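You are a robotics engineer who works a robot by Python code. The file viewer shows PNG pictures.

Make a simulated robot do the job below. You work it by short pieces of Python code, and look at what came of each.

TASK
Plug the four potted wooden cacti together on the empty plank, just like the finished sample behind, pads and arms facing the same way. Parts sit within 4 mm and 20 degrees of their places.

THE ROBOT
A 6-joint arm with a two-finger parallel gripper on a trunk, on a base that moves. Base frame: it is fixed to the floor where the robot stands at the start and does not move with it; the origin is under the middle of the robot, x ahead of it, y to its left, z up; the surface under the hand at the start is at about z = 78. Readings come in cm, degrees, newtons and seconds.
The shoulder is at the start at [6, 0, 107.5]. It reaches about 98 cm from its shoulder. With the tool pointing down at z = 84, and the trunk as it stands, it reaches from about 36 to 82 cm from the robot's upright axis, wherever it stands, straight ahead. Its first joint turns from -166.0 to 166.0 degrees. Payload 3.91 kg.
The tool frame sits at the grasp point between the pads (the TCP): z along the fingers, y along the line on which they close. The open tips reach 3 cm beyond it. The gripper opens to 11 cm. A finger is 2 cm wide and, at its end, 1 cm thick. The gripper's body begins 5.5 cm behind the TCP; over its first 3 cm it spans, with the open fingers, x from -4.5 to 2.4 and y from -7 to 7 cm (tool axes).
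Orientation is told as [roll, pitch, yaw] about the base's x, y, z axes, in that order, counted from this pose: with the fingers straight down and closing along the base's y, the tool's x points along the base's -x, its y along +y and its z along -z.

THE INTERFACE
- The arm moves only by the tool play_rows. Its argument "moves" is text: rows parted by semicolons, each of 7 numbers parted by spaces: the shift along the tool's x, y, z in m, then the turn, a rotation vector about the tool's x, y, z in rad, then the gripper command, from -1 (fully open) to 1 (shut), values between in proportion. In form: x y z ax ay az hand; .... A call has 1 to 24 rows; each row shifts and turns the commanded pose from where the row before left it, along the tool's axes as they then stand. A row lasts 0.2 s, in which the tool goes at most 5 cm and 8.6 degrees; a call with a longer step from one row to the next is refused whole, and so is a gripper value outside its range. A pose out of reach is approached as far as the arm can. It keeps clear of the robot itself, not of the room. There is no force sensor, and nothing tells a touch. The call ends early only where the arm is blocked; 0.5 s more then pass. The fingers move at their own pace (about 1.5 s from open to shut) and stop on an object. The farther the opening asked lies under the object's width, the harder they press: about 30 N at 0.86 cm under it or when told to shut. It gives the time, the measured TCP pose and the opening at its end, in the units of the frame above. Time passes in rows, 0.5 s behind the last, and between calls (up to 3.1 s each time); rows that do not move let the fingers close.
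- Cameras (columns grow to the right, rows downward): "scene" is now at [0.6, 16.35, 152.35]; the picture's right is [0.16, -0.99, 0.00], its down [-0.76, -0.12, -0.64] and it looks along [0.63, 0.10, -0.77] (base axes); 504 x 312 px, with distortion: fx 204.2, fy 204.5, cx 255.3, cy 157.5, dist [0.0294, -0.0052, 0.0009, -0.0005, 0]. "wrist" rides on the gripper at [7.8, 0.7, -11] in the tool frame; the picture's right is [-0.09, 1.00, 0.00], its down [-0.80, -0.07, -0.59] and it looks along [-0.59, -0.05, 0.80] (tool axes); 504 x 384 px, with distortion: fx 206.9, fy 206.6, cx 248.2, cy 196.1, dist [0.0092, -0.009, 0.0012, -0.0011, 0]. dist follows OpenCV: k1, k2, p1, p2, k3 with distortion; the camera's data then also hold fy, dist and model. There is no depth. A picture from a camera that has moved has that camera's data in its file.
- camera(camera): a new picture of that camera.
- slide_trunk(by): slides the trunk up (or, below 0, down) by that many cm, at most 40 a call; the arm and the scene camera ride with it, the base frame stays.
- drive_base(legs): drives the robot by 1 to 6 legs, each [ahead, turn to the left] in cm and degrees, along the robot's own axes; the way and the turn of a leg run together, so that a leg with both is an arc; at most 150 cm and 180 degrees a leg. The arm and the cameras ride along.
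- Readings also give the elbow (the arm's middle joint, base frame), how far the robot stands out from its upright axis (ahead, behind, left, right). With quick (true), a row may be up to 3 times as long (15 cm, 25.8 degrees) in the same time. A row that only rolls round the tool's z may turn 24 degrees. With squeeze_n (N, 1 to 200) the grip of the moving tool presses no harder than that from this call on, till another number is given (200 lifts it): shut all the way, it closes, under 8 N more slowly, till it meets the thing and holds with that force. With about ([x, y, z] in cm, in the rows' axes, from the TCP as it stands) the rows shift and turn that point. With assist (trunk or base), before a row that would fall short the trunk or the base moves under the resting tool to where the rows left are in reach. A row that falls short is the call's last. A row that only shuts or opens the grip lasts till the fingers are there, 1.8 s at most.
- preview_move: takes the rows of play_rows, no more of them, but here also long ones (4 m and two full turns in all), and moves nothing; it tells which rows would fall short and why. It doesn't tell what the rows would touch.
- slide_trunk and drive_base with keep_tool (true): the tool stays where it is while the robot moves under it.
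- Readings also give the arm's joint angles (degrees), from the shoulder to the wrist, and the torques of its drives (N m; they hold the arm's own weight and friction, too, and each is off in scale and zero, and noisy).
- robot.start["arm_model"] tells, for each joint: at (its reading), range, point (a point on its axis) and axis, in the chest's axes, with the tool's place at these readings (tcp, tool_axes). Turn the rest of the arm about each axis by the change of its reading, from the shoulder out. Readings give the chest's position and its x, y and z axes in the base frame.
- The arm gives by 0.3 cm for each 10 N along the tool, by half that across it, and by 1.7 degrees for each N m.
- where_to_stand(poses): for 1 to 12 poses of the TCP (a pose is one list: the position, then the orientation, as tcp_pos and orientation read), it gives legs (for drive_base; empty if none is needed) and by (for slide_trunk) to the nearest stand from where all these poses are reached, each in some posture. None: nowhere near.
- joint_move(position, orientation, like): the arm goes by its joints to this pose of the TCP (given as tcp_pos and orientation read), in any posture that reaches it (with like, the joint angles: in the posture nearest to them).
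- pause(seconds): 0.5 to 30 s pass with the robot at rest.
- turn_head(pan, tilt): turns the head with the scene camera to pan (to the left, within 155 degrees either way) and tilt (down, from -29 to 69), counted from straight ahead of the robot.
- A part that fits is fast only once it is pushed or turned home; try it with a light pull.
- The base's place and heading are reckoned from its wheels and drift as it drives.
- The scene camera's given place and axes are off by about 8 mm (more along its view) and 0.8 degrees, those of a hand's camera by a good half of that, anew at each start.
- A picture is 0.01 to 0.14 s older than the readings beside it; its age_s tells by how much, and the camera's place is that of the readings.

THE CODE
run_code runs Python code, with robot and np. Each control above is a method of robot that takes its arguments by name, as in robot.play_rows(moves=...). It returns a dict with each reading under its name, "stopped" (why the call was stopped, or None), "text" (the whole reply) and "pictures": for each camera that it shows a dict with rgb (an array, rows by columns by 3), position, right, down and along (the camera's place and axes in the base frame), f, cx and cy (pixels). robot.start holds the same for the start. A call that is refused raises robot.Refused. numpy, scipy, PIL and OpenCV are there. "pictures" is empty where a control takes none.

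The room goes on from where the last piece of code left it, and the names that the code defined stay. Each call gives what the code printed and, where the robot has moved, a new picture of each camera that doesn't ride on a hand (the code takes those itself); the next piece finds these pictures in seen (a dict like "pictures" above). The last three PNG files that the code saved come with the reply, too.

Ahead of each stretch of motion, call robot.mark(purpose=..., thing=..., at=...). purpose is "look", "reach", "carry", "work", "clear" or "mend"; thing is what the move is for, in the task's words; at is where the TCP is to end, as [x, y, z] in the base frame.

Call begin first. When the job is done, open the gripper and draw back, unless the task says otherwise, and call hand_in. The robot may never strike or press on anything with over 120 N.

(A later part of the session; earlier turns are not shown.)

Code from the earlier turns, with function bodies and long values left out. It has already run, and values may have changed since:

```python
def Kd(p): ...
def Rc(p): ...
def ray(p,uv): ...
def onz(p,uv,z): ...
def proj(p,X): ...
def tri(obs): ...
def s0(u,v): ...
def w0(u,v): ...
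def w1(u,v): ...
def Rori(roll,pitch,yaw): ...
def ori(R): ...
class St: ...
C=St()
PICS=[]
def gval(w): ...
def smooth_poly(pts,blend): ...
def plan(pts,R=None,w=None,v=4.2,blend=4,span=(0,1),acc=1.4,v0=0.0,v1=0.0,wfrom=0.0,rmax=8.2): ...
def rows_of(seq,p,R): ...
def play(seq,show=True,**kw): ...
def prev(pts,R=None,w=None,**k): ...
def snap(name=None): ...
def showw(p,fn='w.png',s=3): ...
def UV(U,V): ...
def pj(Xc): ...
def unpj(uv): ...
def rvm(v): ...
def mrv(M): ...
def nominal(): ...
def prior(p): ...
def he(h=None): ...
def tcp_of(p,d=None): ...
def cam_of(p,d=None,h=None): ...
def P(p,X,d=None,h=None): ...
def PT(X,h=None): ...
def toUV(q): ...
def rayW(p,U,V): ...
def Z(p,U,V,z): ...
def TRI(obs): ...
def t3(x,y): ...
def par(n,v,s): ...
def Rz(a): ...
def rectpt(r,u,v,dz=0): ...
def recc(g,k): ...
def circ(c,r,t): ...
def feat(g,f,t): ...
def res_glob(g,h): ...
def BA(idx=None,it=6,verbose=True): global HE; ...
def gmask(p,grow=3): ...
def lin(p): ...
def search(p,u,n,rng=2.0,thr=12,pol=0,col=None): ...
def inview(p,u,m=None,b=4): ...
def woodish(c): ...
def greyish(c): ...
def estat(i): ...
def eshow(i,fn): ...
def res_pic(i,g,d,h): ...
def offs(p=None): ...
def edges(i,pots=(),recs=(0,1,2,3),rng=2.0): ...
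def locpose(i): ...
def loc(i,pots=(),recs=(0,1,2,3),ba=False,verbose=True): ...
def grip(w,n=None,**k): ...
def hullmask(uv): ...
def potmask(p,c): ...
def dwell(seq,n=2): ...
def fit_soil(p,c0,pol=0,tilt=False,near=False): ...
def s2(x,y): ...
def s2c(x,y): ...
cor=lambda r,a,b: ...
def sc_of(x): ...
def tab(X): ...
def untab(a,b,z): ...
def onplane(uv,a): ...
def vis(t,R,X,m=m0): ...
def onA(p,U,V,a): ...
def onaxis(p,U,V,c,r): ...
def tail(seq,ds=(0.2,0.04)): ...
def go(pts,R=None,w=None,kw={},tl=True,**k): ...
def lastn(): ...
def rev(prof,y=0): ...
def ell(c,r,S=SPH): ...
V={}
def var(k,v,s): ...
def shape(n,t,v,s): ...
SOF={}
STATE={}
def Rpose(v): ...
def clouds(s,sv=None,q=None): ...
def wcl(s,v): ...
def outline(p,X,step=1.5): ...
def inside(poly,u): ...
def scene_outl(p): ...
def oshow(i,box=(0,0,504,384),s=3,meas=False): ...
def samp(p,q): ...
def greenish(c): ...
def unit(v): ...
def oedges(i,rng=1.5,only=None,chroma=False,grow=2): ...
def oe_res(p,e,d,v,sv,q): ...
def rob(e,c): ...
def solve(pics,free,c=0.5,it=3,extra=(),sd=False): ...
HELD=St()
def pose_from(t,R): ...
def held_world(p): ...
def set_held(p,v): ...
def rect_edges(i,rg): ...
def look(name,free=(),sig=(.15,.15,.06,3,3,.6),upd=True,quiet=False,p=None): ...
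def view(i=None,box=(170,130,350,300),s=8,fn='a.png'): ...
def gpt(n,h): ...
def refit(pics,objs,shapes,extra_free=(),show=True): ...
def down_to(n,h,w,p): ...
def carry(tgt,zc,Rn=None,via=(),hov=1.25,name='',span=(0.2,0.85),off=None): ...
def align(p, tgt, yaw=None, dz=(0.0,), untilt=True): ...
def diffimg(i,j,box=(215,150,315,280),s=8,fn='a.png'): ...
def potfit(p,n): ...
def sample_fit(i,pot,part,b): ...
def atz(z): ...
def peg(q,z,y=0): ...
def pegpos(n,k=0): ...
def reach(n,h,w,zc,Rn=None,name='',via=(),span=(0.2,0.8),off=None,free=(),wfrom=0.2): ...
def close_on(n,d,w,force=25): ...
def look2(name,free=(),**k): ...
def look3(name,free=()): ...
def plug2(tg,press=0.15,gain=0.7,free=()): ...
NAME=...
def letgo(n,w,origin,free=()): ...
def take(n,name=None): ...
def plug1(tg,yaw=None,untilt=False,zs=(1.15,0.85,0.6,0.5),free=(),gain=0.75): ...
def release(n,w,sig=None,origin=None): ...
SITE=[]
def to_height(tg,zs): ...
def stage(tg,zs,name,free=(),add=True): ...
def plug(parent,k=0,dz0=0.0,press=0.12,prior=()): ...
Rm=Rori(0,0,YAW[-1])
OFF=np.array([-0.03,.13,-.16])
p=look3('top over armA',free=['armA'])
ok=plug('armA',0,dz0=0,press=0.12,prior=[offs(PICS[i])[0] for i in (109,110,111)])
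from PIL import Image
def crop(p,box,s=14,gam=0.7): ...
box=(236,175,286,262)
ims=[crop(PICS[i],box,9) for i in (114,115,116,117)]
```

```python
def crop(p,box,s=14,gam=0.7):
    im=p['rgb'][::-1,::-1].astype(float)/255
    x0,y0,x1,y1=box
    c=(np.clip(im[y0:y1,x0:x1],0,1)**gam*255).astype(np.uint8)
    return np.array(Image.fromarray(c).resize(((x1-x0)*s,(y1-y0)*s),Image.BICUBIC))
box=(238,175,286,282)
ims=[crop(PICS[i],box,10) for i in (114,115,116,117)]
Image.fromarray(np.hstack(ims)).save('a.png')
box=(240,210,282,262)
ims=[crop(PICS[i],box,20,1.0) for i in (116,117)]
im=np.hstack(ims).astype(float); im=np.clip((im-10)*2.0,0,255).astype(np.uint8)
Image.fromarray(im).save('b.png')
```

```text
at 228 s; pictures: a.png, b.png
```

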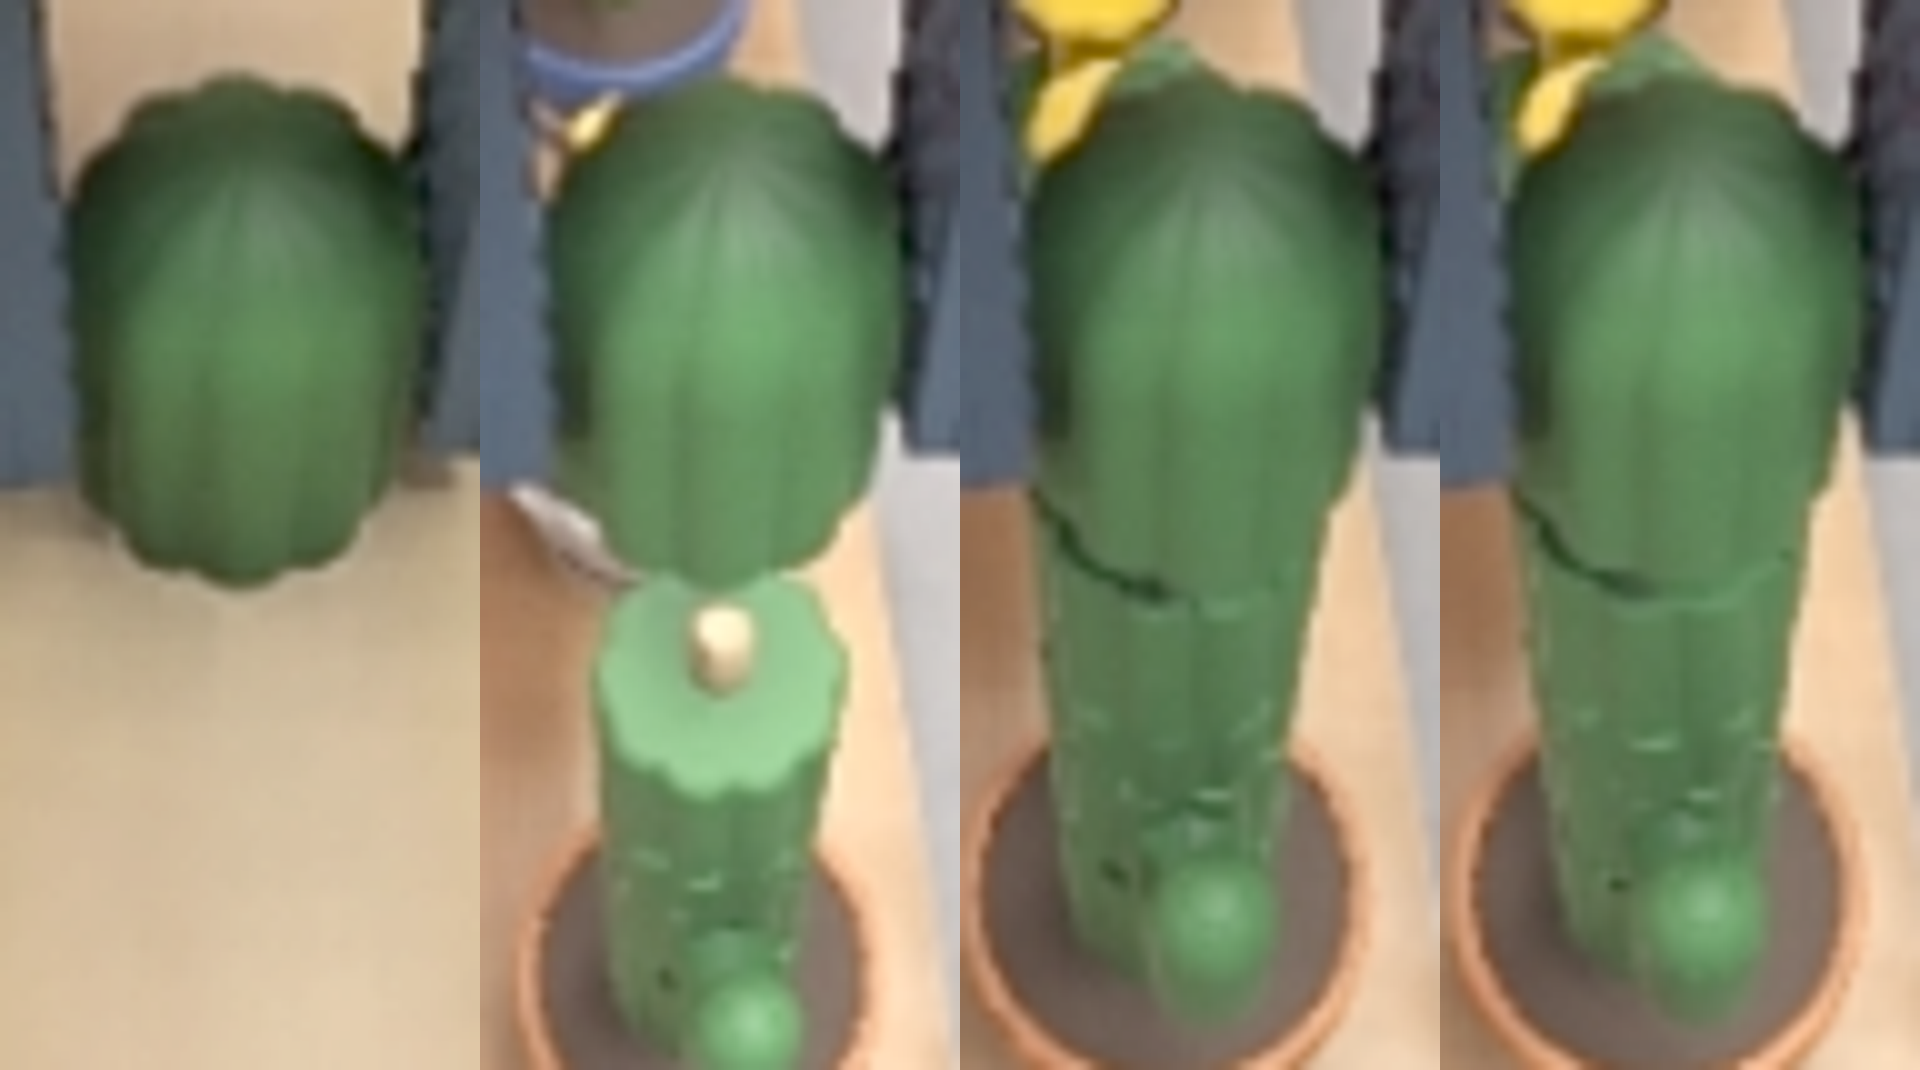

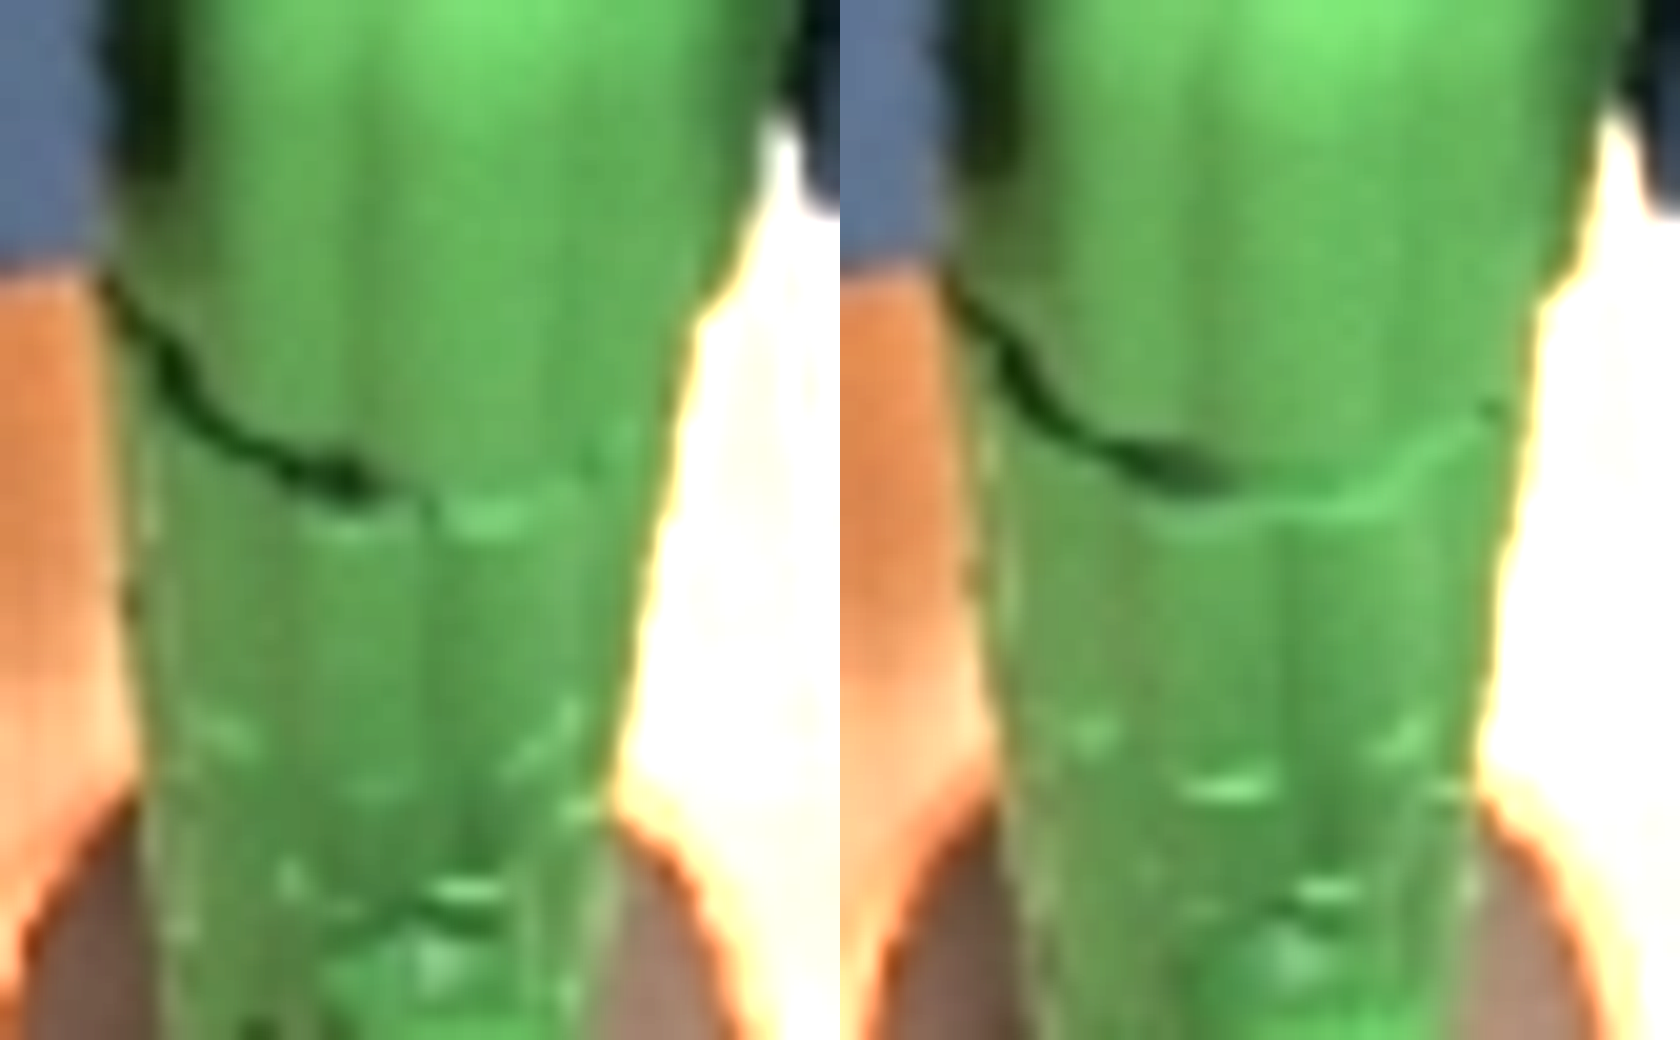

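```python
robot.mark(purpose='mend',thing=NAME['top'],at=list(C.p+[0.09,-0.05,0.55]))
p0=C.p.copy(); s=np.array([0.09,-0.06,0])
play([(p0+[0,0,0.5],C.R,C.g),(p0+0.5*s+[0,0,0.95],C.R,C.g),(p0+s+[0,0,1.0],C.R,C.g),(p0+s+[0,0,0.8],C.R,C.g),(p0+s+[0,0,0.55],C.R,C.g)])
p=look3('top entered 2',free=[]); print(held_world(p)[:3]-pegpos('armA'))
view()
```

```text
t 229.2 cmd [ 54.635  25.374 100.506] [  0.    0.  -95.4] | err [ 0.105  0.106 -0.186] [-0.1 -0.2  0.1] open 2.61 tq [0.42, -6.99, 0.28, -4.55, -0.05, -0.07, 0.15] chz 107.44
pic 118 top entered 2
real-cmd [ 0.035  0.174 -0.149] [-0.377  0.169  0.027] sd [0.007 0.009 0.017]
  held top tab [ 0.163  4.882 95.946] yaw -0.0 tilt [2.539 0.487] | change [ 0.019 -0.093  0.004  0.     1.624  0.461] sd [0.074 0.078 0.025 0.01  1.64  1.506] n 5 mad 0.17
[0.101 0.042 0.41 ]
Traceback (most recent call last):
  File "code100", line 5, in <module>
    view()
    ~~~~^^
  File "code36", line 36, in view
    def view(i=None,box=(170,130,350,300),s=8,fn='a.png'): oshow(lastn() if i is None else i,box,s,1).save(fn)
                                                           ~~~~~^^^^^^^^^^^^^^^^^^^^^^^^^^^^^^^^^^^^^
  File "code33", line 64, in oshow
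    return crop(p,*box,s,pts=pts)
TypeError: crop() got an unexpected keyword argument 'pts'
at 229 s; pictures: scene
```

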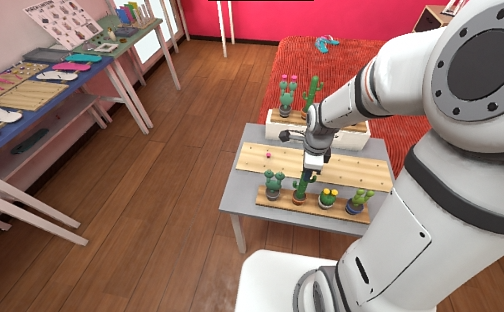

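```python
crop2=crop
from PIL import ImageDraw
def crop(p,x0,y0,x1,y1,s,pts=()):
    im=Image.fromarray(p['rgb'][y0:y1,x0:x1]).resize(((x1-x0)*s,(y1-y0)*s),Image.BICUBIC)
    return im
robot.mark(purpose='work',thing=NAME['top'],at=list(C.p-[0,0,0.55]))
p0=C.p.copy()
play([(p0+[-0.02,0,-0.3],C.R,C.g),(p0+[-0.03,0,-0.55],C.R,C.g)])
p=look3('top home 2',free=[]); print(held_world(p)[:3]-pegpos('armA'))
```

```text
t 229.9 cmd [54.605 25.374 99.956] [  0.    0.  -95.4] | err [ 0.055  0.076 -0.266] [-0.1 -0.2  0.1] open 2.61 tq [0.39, -6.89, 0.24, -4.44, -0.1, 0.02, 0.11] chz 107.44
pic 119 top home 2
real-cmd [ 0.013  0.149 -0.117] [-0.352  0.166  0.014] sd [0.008 0.01  0.016]
  held top tab [ 0.093  4.891 95.426] yaw -0.0 tilt [1.943 0.05 ] | change [ 0.001 -0.054  0.002  0.     1.004  0.027] sd [0.074 0.086 0.025 0.01  1.719 1.536] n 4 mad 0.18
[ 0.05   0.019 -0.108]
at 230 s; pictures: scene
```

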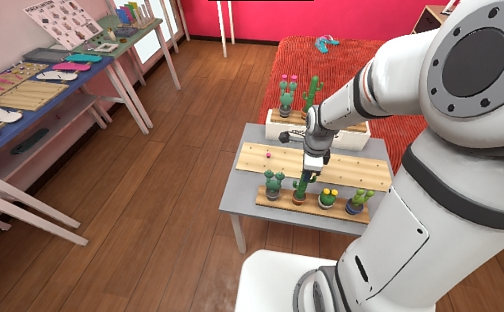

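```python
def crop(p,x0,y0,x1,y1,s,pts=()):
    H,W=p['rgb'].shape[:2]
    im=Image.fromarray(np.ascontiguousarray(p['rgb'][::-1,::-1][y0:y1,x0:x1])).resize(((x1-x0)*s,(y1-y0)*s),Image.BICUBIC)
    d=ImageDraw.Draw(im)
    for u,c in pts:
        for q in np.atleast_2d(u):
            X=(W-1-q[0]-x0+.5)*s; Y=(H-1-q[1]-y0+.5)*s
            if np.isfinite(X+Y): d.ellipse([X-1,Y-1,X+1,Y+1],fill=c)
    for x in range((x0+9)//10*10,x1,10): d.text(((x-x0+.5)*s,2),str(x),fill='cyan')
    for y in range((y0+9)//10*10,y1,10): d.text((2,(y-y0+.5)*s),str(y),fill='cyan')
    return im
p=letgo('top',4.3,pegpos('armA')-[0,0,.08],[])
view()
Image.fromarray(np.hstack([crop2(PICS[i],(238,175,286,282),10) for i in (117,118,119,120)])).save('b.png')
for n in ['pinkB','pinkA']: print(n,tab(V[STATE[n]][:3]))
print(tab(pegpos('tealC')),tab(pegpos('tealA')))
```

```text
t 230.7 cmd [54.605 25.374 99.956] [  0.    0.  -95.4] | err [ 0.065  0.086 -0.286] [-0.1 -0.2  0.1] open 4.29 tq [0.11, -7.31, 0.65, -4.96, 0.0, 0.16, 0.03] chz 107.44
pic 120 top released
real-cmd [ 0.032  0.156 -0.132] [-0.353  0.164  0.027] sd [0.007 0.011 0.016]
  top tab [ 0.091  4.998 95.419] yaw -0.0 tilt [-0.048  0.199] sd [0.016 0.034 0.035]
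pinkB [17.225 -3.507 78.68 ]
pinkA [20.063 19.557 78.673]
[-0.115 13.207 96.625] [ 0.029 16.991 96.633]
at 231 s; pictures: scene, a.png, b.png
```

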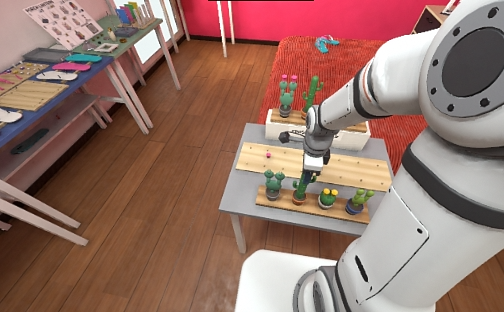

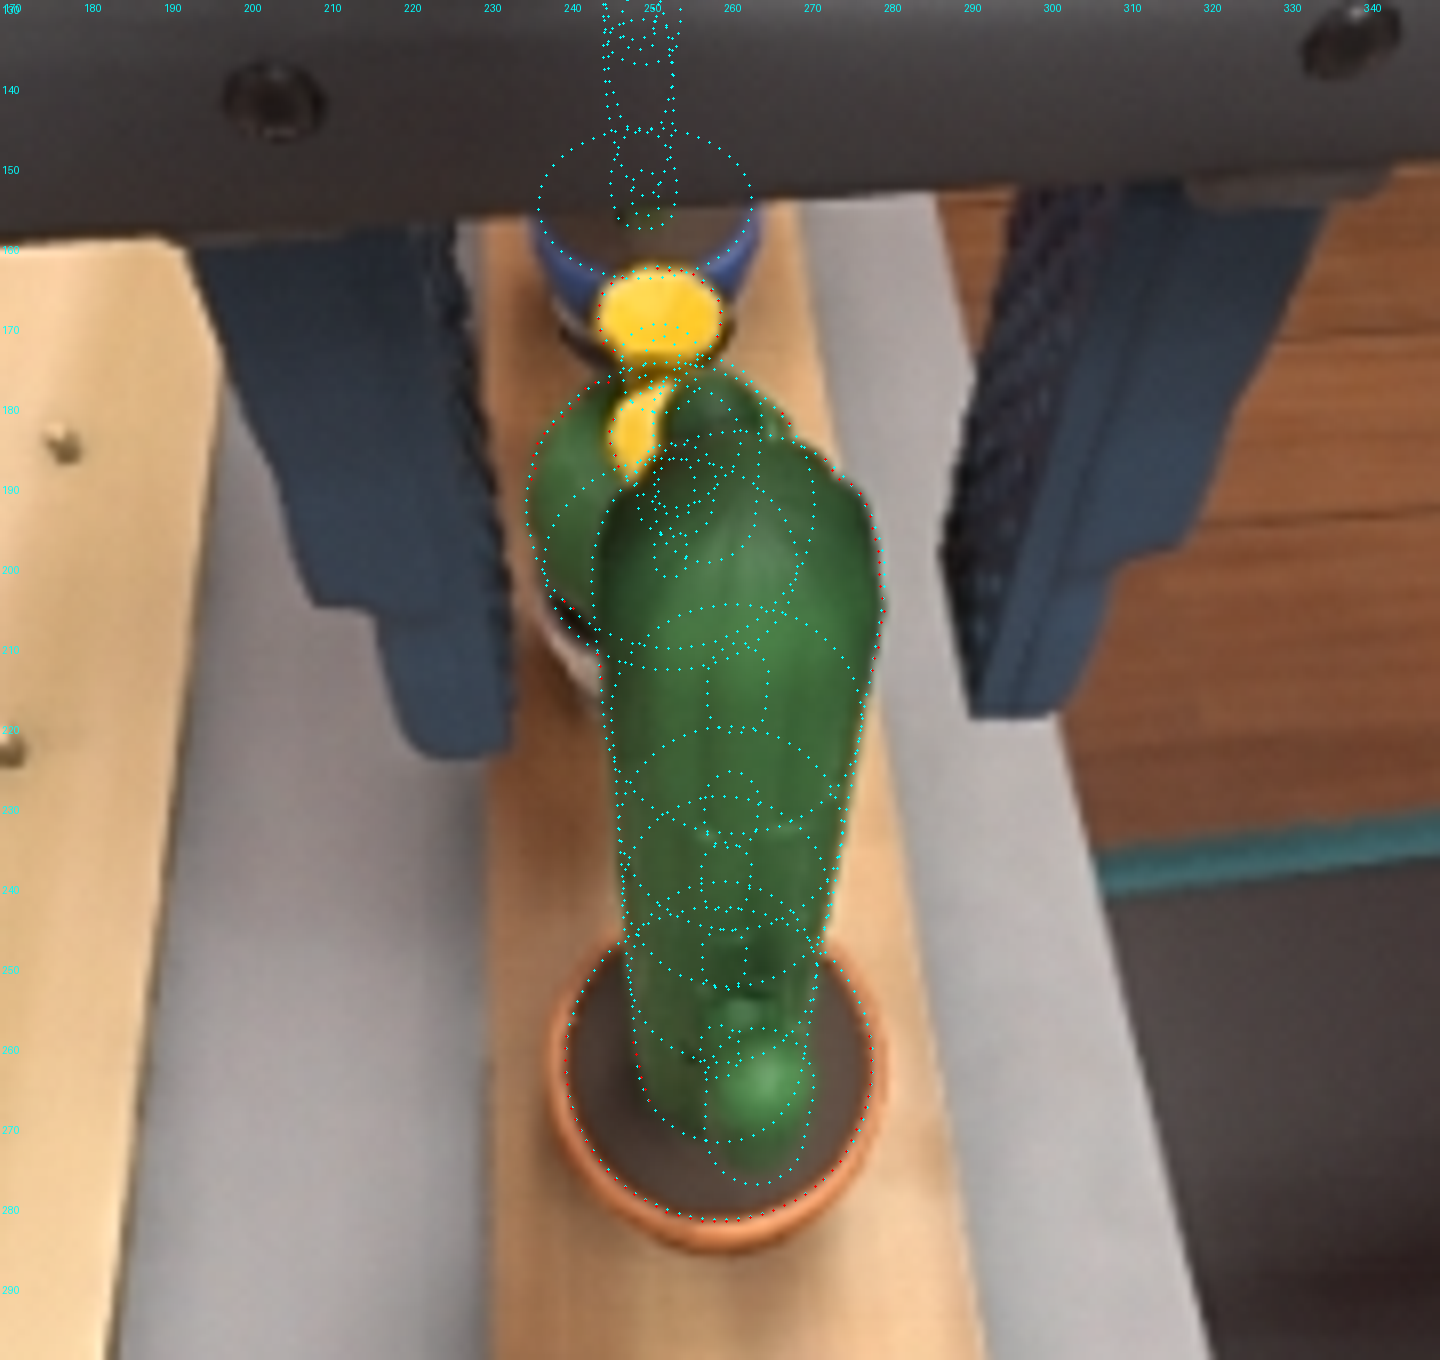

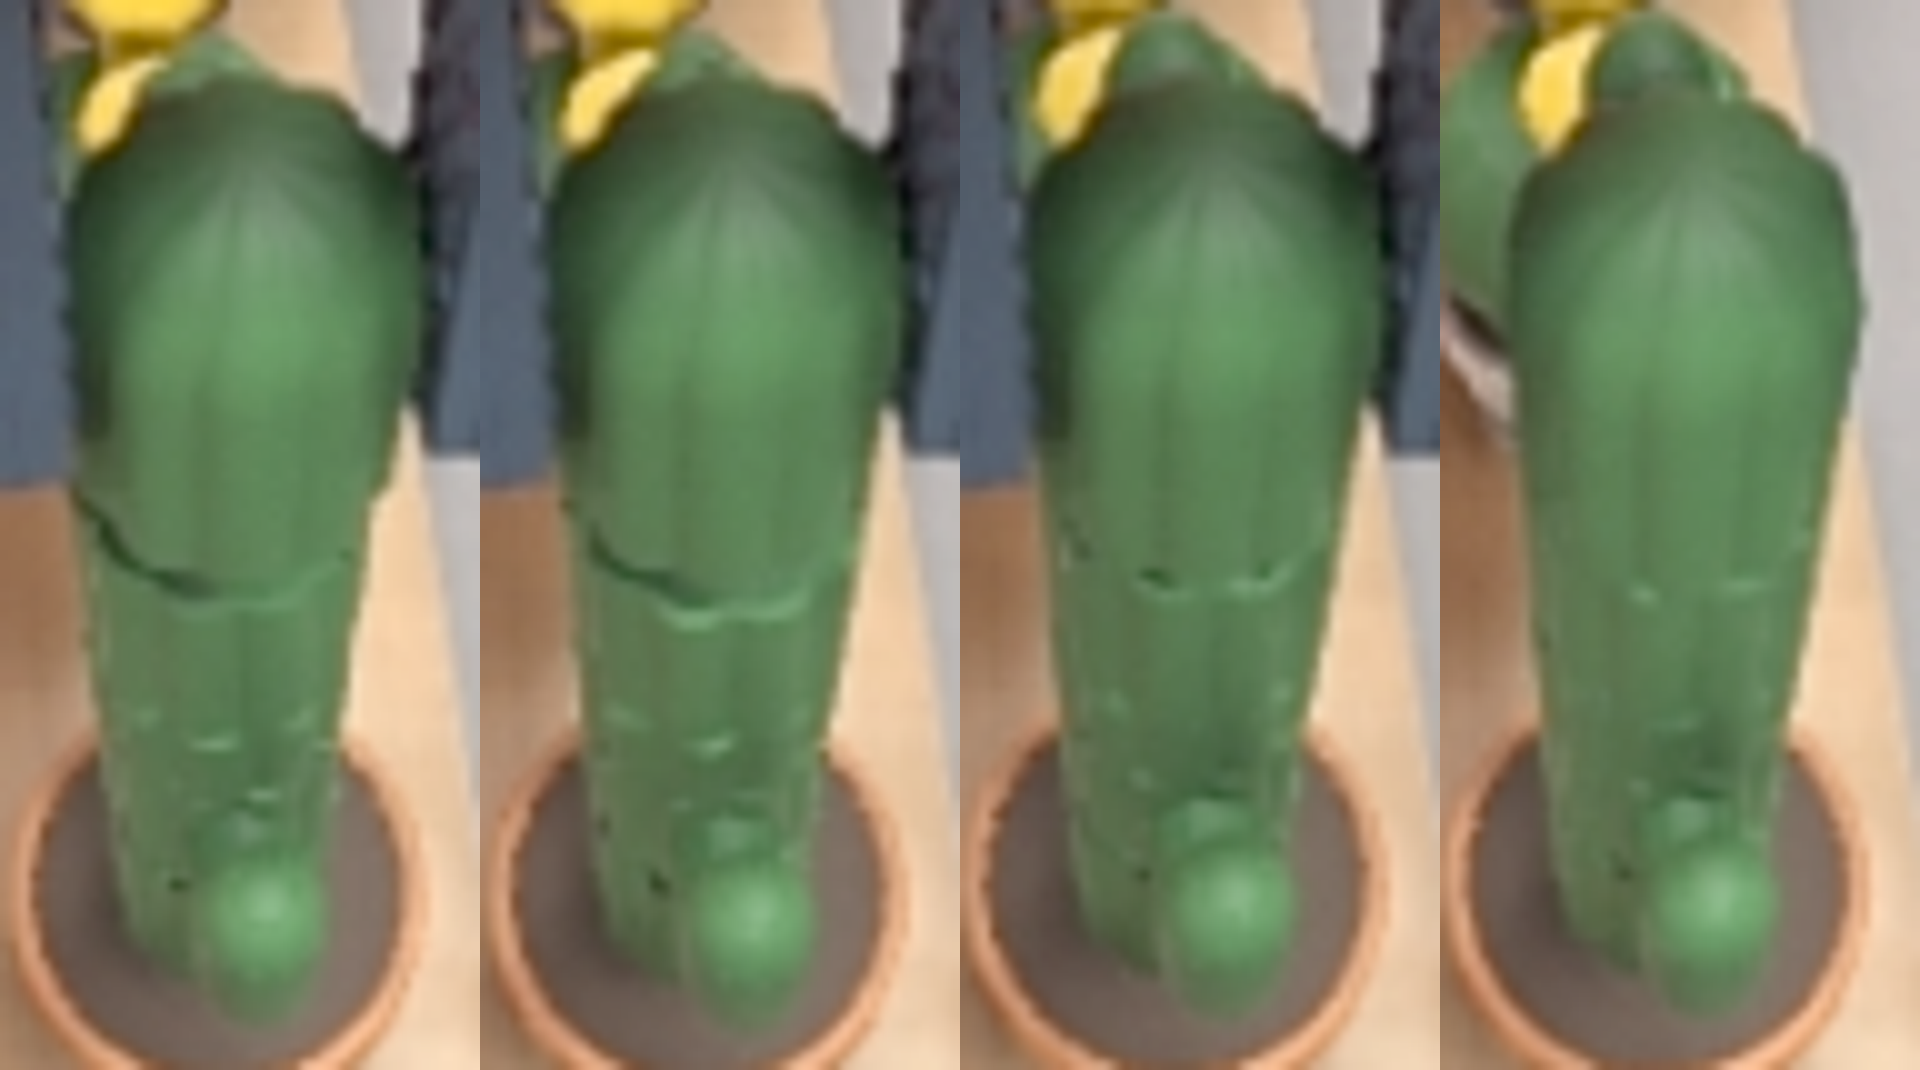

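```python
p,d=reach('pinkB',3.5,3.7,102.6,Rm,NAME['pinkB'],off=np.array([-.07,.18,-.12]),via=[untab(9,1,103.5)],free=['pinkB'])
view()
```

```text
t 233.9 cmd [70.934 15.31  82.3  ] [  0.    0.  -95.4] | err [-0.014  0.1    0.34 ] [-0.5 -0.3 -0.1] open 3.76 tq [-0.18, -8.87, 0.53, -2.2, -0.09, -1.33, 0.13] chz 107.5
pic 121 at pinkB
real-cmd [-0.094  0.145  0.382] [-0.368  0.505  0.095] sd [0.01  0.02  0.006]
  pinkB tab [17.199 -3.509 78.683] yaw 0.0 tilt [0. 0.] sd [0.013 0.025 0.019]
to go [-0.002  0.035 -0.499]
at 234 s; pictures: scene, a.png
```

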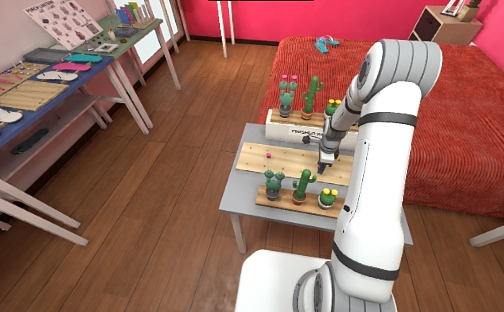

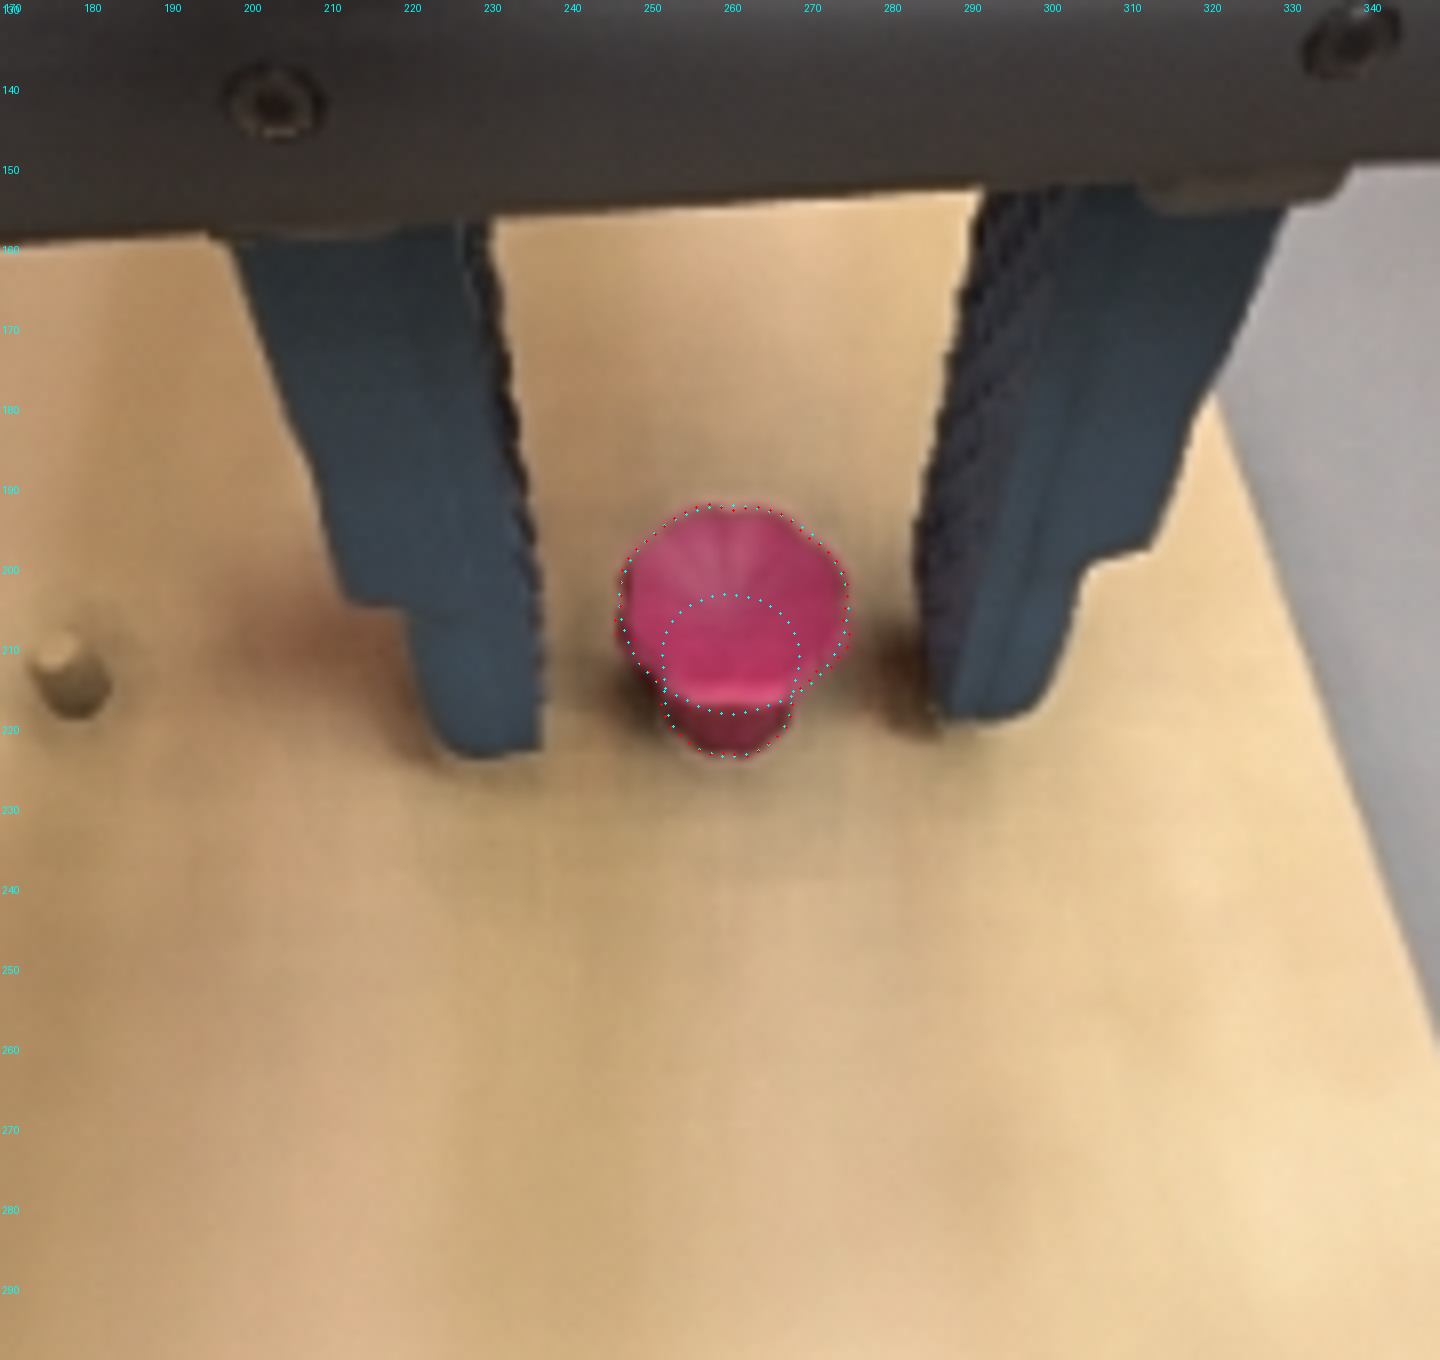

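```python
robot.mark(purpose='reach',thing=NAME['pinkB'],at=list(C.p+[0,0,0.68]))
p0=C.p.copy(); e=p0+[0.03,0.0,0.68]
play([(e,C.R,C.g),(e,C.R,gval(3.0)),(e,C.R,1.0)],squeeze_n=15)
p=take('pinkB')
print(HELD.t, HELD.R)
view()
```

```text
t 235.7 cmd [70.964 15.31  82.98 ] [  0.    0.  -95.4] | err [-0.014  0.26  -0.2  ] [-0.1 -0.2  0. ] open 2.15 tq [0.18, -13.94, 0.15, -3.75, -0.1, 0.05, 0.12] chz 107.51
pic 122 pinkB gripped
in hand before [-0.022  0.018  4.137]
real-cmd [-0.074  0.219 -0.161] [-0.303  0.062  0.107] sd [0.01  0.02  0.006]
  held pinkB tab [17.234 -3.497 78.68 ] yaw -0.0 tilt [0.257 0.095] | change [ 0.036  0.008 -0.003  0.     0.257  0.095] sd [0.013 0.013 0.015 0.01  0.494 0.523] n 37 mad 0.22
in hand [-0.01   0.054  4.14 ]
[-0.01   0.054  4.14 ] [[-0.002  1.    -0.01 ]
 [ 1.     0.002  0.001]
 [ 0.002 -0.01  -1.   ]]
at 236 s; pictures: scene, a.png
```

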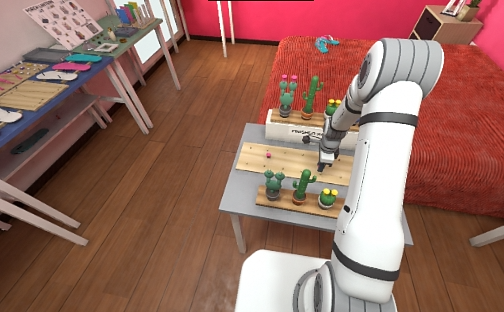

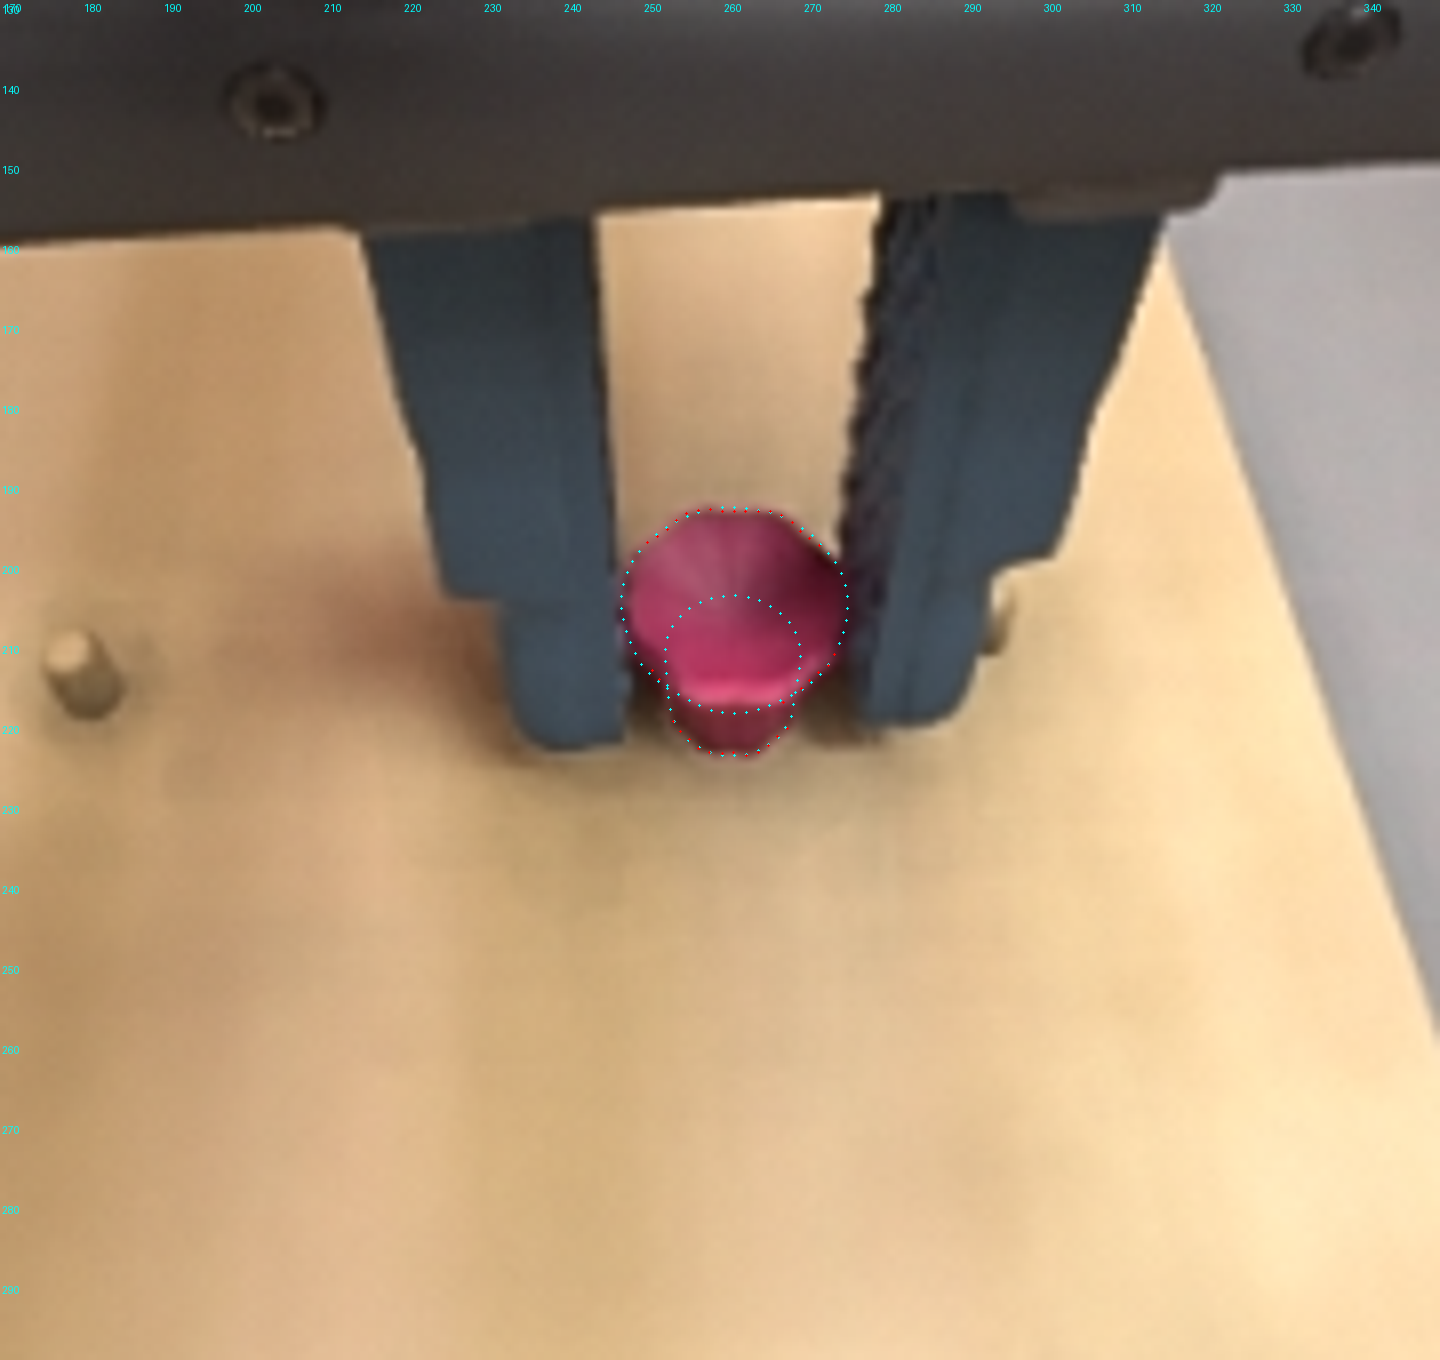

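```python
OFF=np.array([-0.04,.13,-.17])
carry(pegpos('tealC'),101.3,name=NAME['pinkB'],hov=3.4,via=[untab(9,11,0)],off=OFF)
p=look3('pinkB over tealC',free=['tealC','tealA']); print(held_world(p)[:3]-pegpos('tealC'), tab(pegpos('tealC')), tab(pegpos('tealA')))
view()
```

```text
t 239.8 cmd [ 55.237  33.65  104.334] [  0.    0.  -95.4] | err [ 0.203  0.13  -0.224] [-0.1 -0.1  0. ] open 2.14 tq [0.35, -6.71, 0.13, -4.99, -0.06, 0.16, 0.01] chz 107.5
pic 123 pinkB over tealC
real-cmd [ 0.086  0.134 -0.187] [-0.238  0.096  0.044] sd [0.021 0.026 0.021]
  tealC tab [-0.132 13.169 91.117] yaw -1.0 tilt [ 0.096 -0.714] sd [0.033 0.055 0.04 ]
  tealA tab [-0.01  16.921 91.124] yaw -0.4 tilt [-0.481  0.143] sd [0.038 0.052 0.04 ]
  held pinkB tab [  0.025  13.259 100.012] yaw -0.1 tilt [ 2.365 -0.332] | change [ 0.025  0.051  0.004  0.     2.043 -0.46 ] sd [0.016 0.019 0.024 0.01  0.788 0.906] n 37 mad 0.22
[0.208 0.032 3.404] [-0.199 13.154 96.604] [-0.    16.968 96.61 ]
at 240 s; pictures: scene, a.png
```

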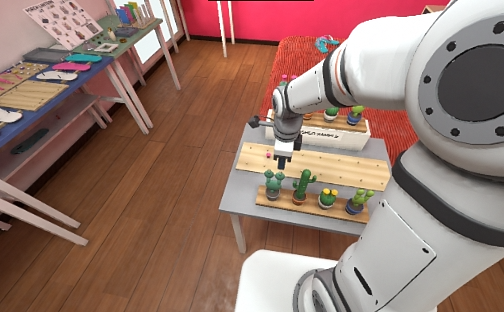

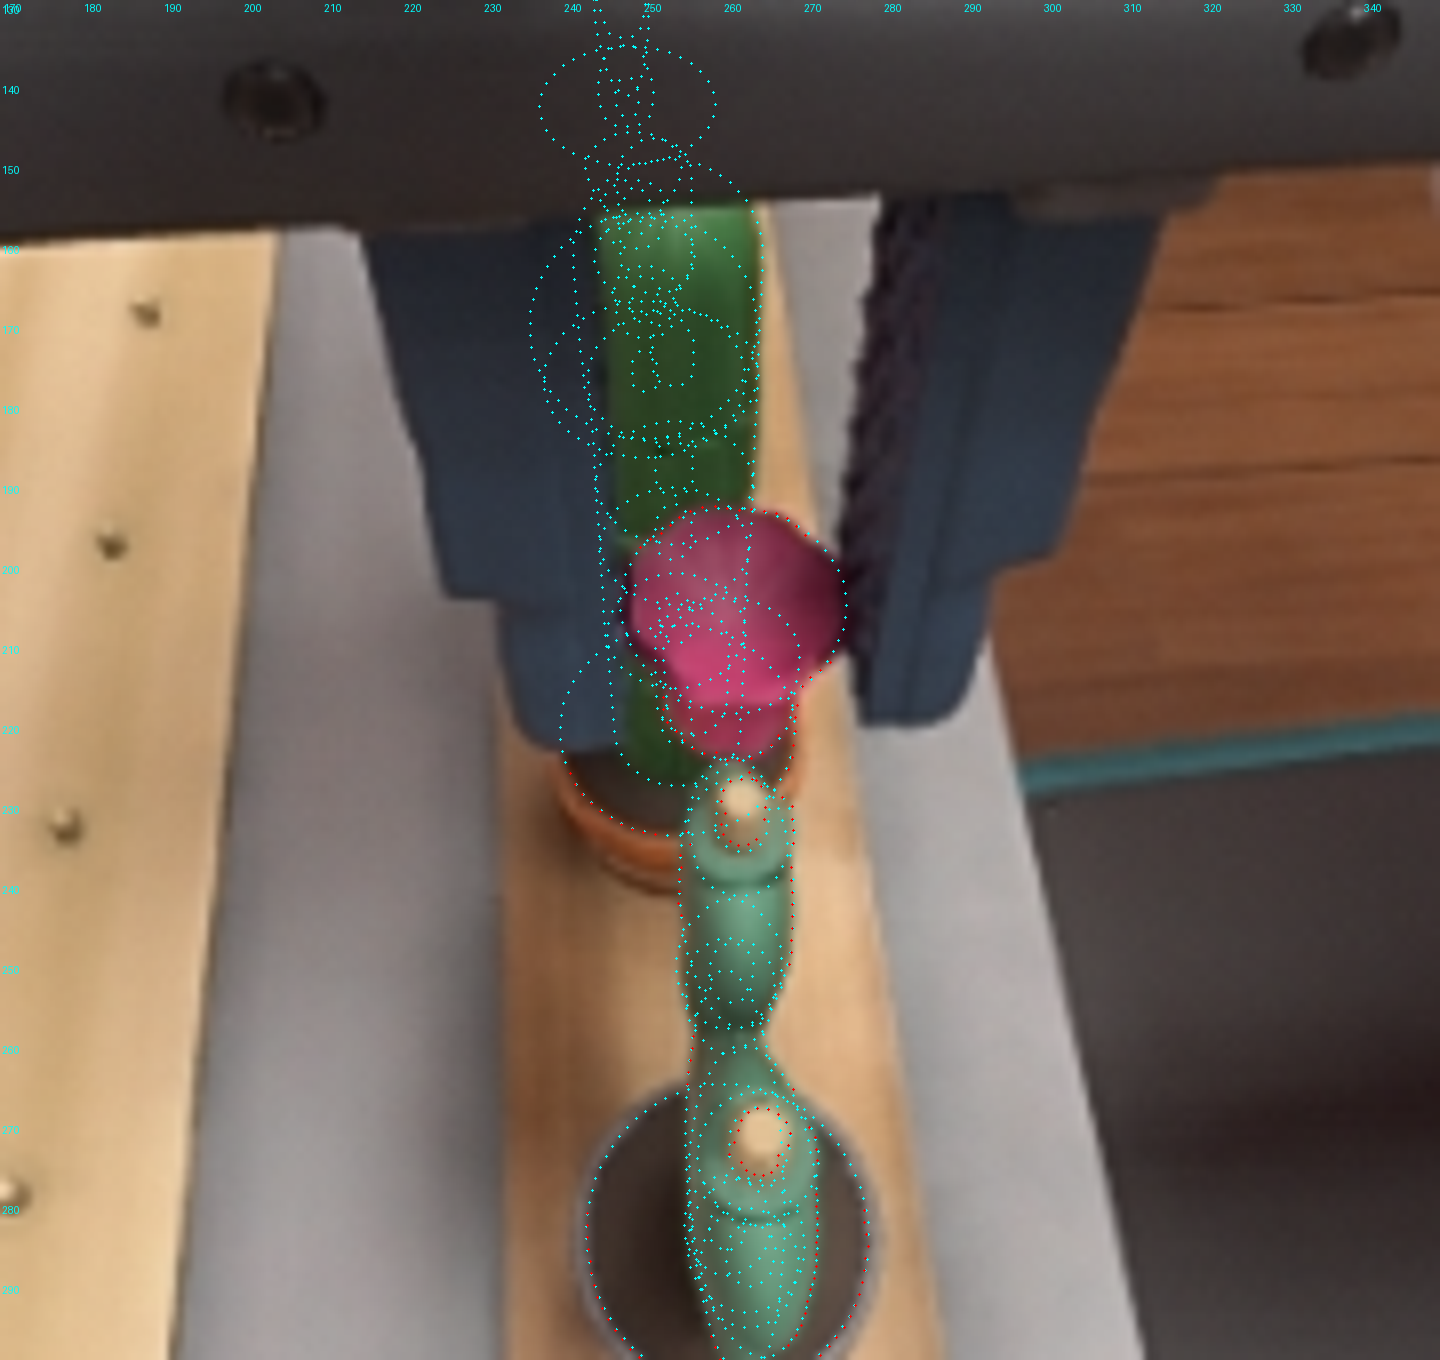

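```python
def enter(parent,prior,dz0=0,zend=0.52):
    SITE.clear(); SITE.extend(prior); SITE.append(offs(PICS[-1])[0]); tg=pegpos(parent)+[0,0,dz0]
    h=held_world(PICS[-1])[2]-tg[2]; zs=[h-0.3*(h-1.15),h-0.75*(h-1.15),1.15,0.85,0.62,zend]
    e,dz=stage(tg,zs,'entered',[parent]); return tg,e,dz
tg,e,dz=enter('tealC',[offs(PICS[i])[0] for i in (78,80,83,84)])
view()
```

```text
t 241.2 cmd [ 55.164  33.628 101.44 ] [  0.    0.  -95.4] | err [ 0.036  0.142 -0.16 ] [-0.1 -0.2 -0.1] open 2.14 tq [0.03, -7.26, 0.97, -4.74, 0.03, -0.09, 0.14] chz 107.5
pic 124 pinkB entered
real-cmd [ 0.012  0.16  -0.195] [-0.263  0.143  0.032] sd [0.009 0.013 0.019]
  tealC tab [-0.122 13.175 91.132] yaw -0.1 tilt [-0.177 -0.39 ] sd [0.051 0.056 0.039]
  held pinkB tab [-0.141 13.257 97.11 ] yaw -0.1 tilt [2.585 0.449] | change [0.01  0.062 0.005 0.    2.288 0.274] sd [0.017 0.019 0.024 0.01  0.697 0.702] n 35 mad 0.21
>> hole - peg [0.057 0.035 0.501] z above plan -0.02
at 241 s; pictures: scene, a.png
```

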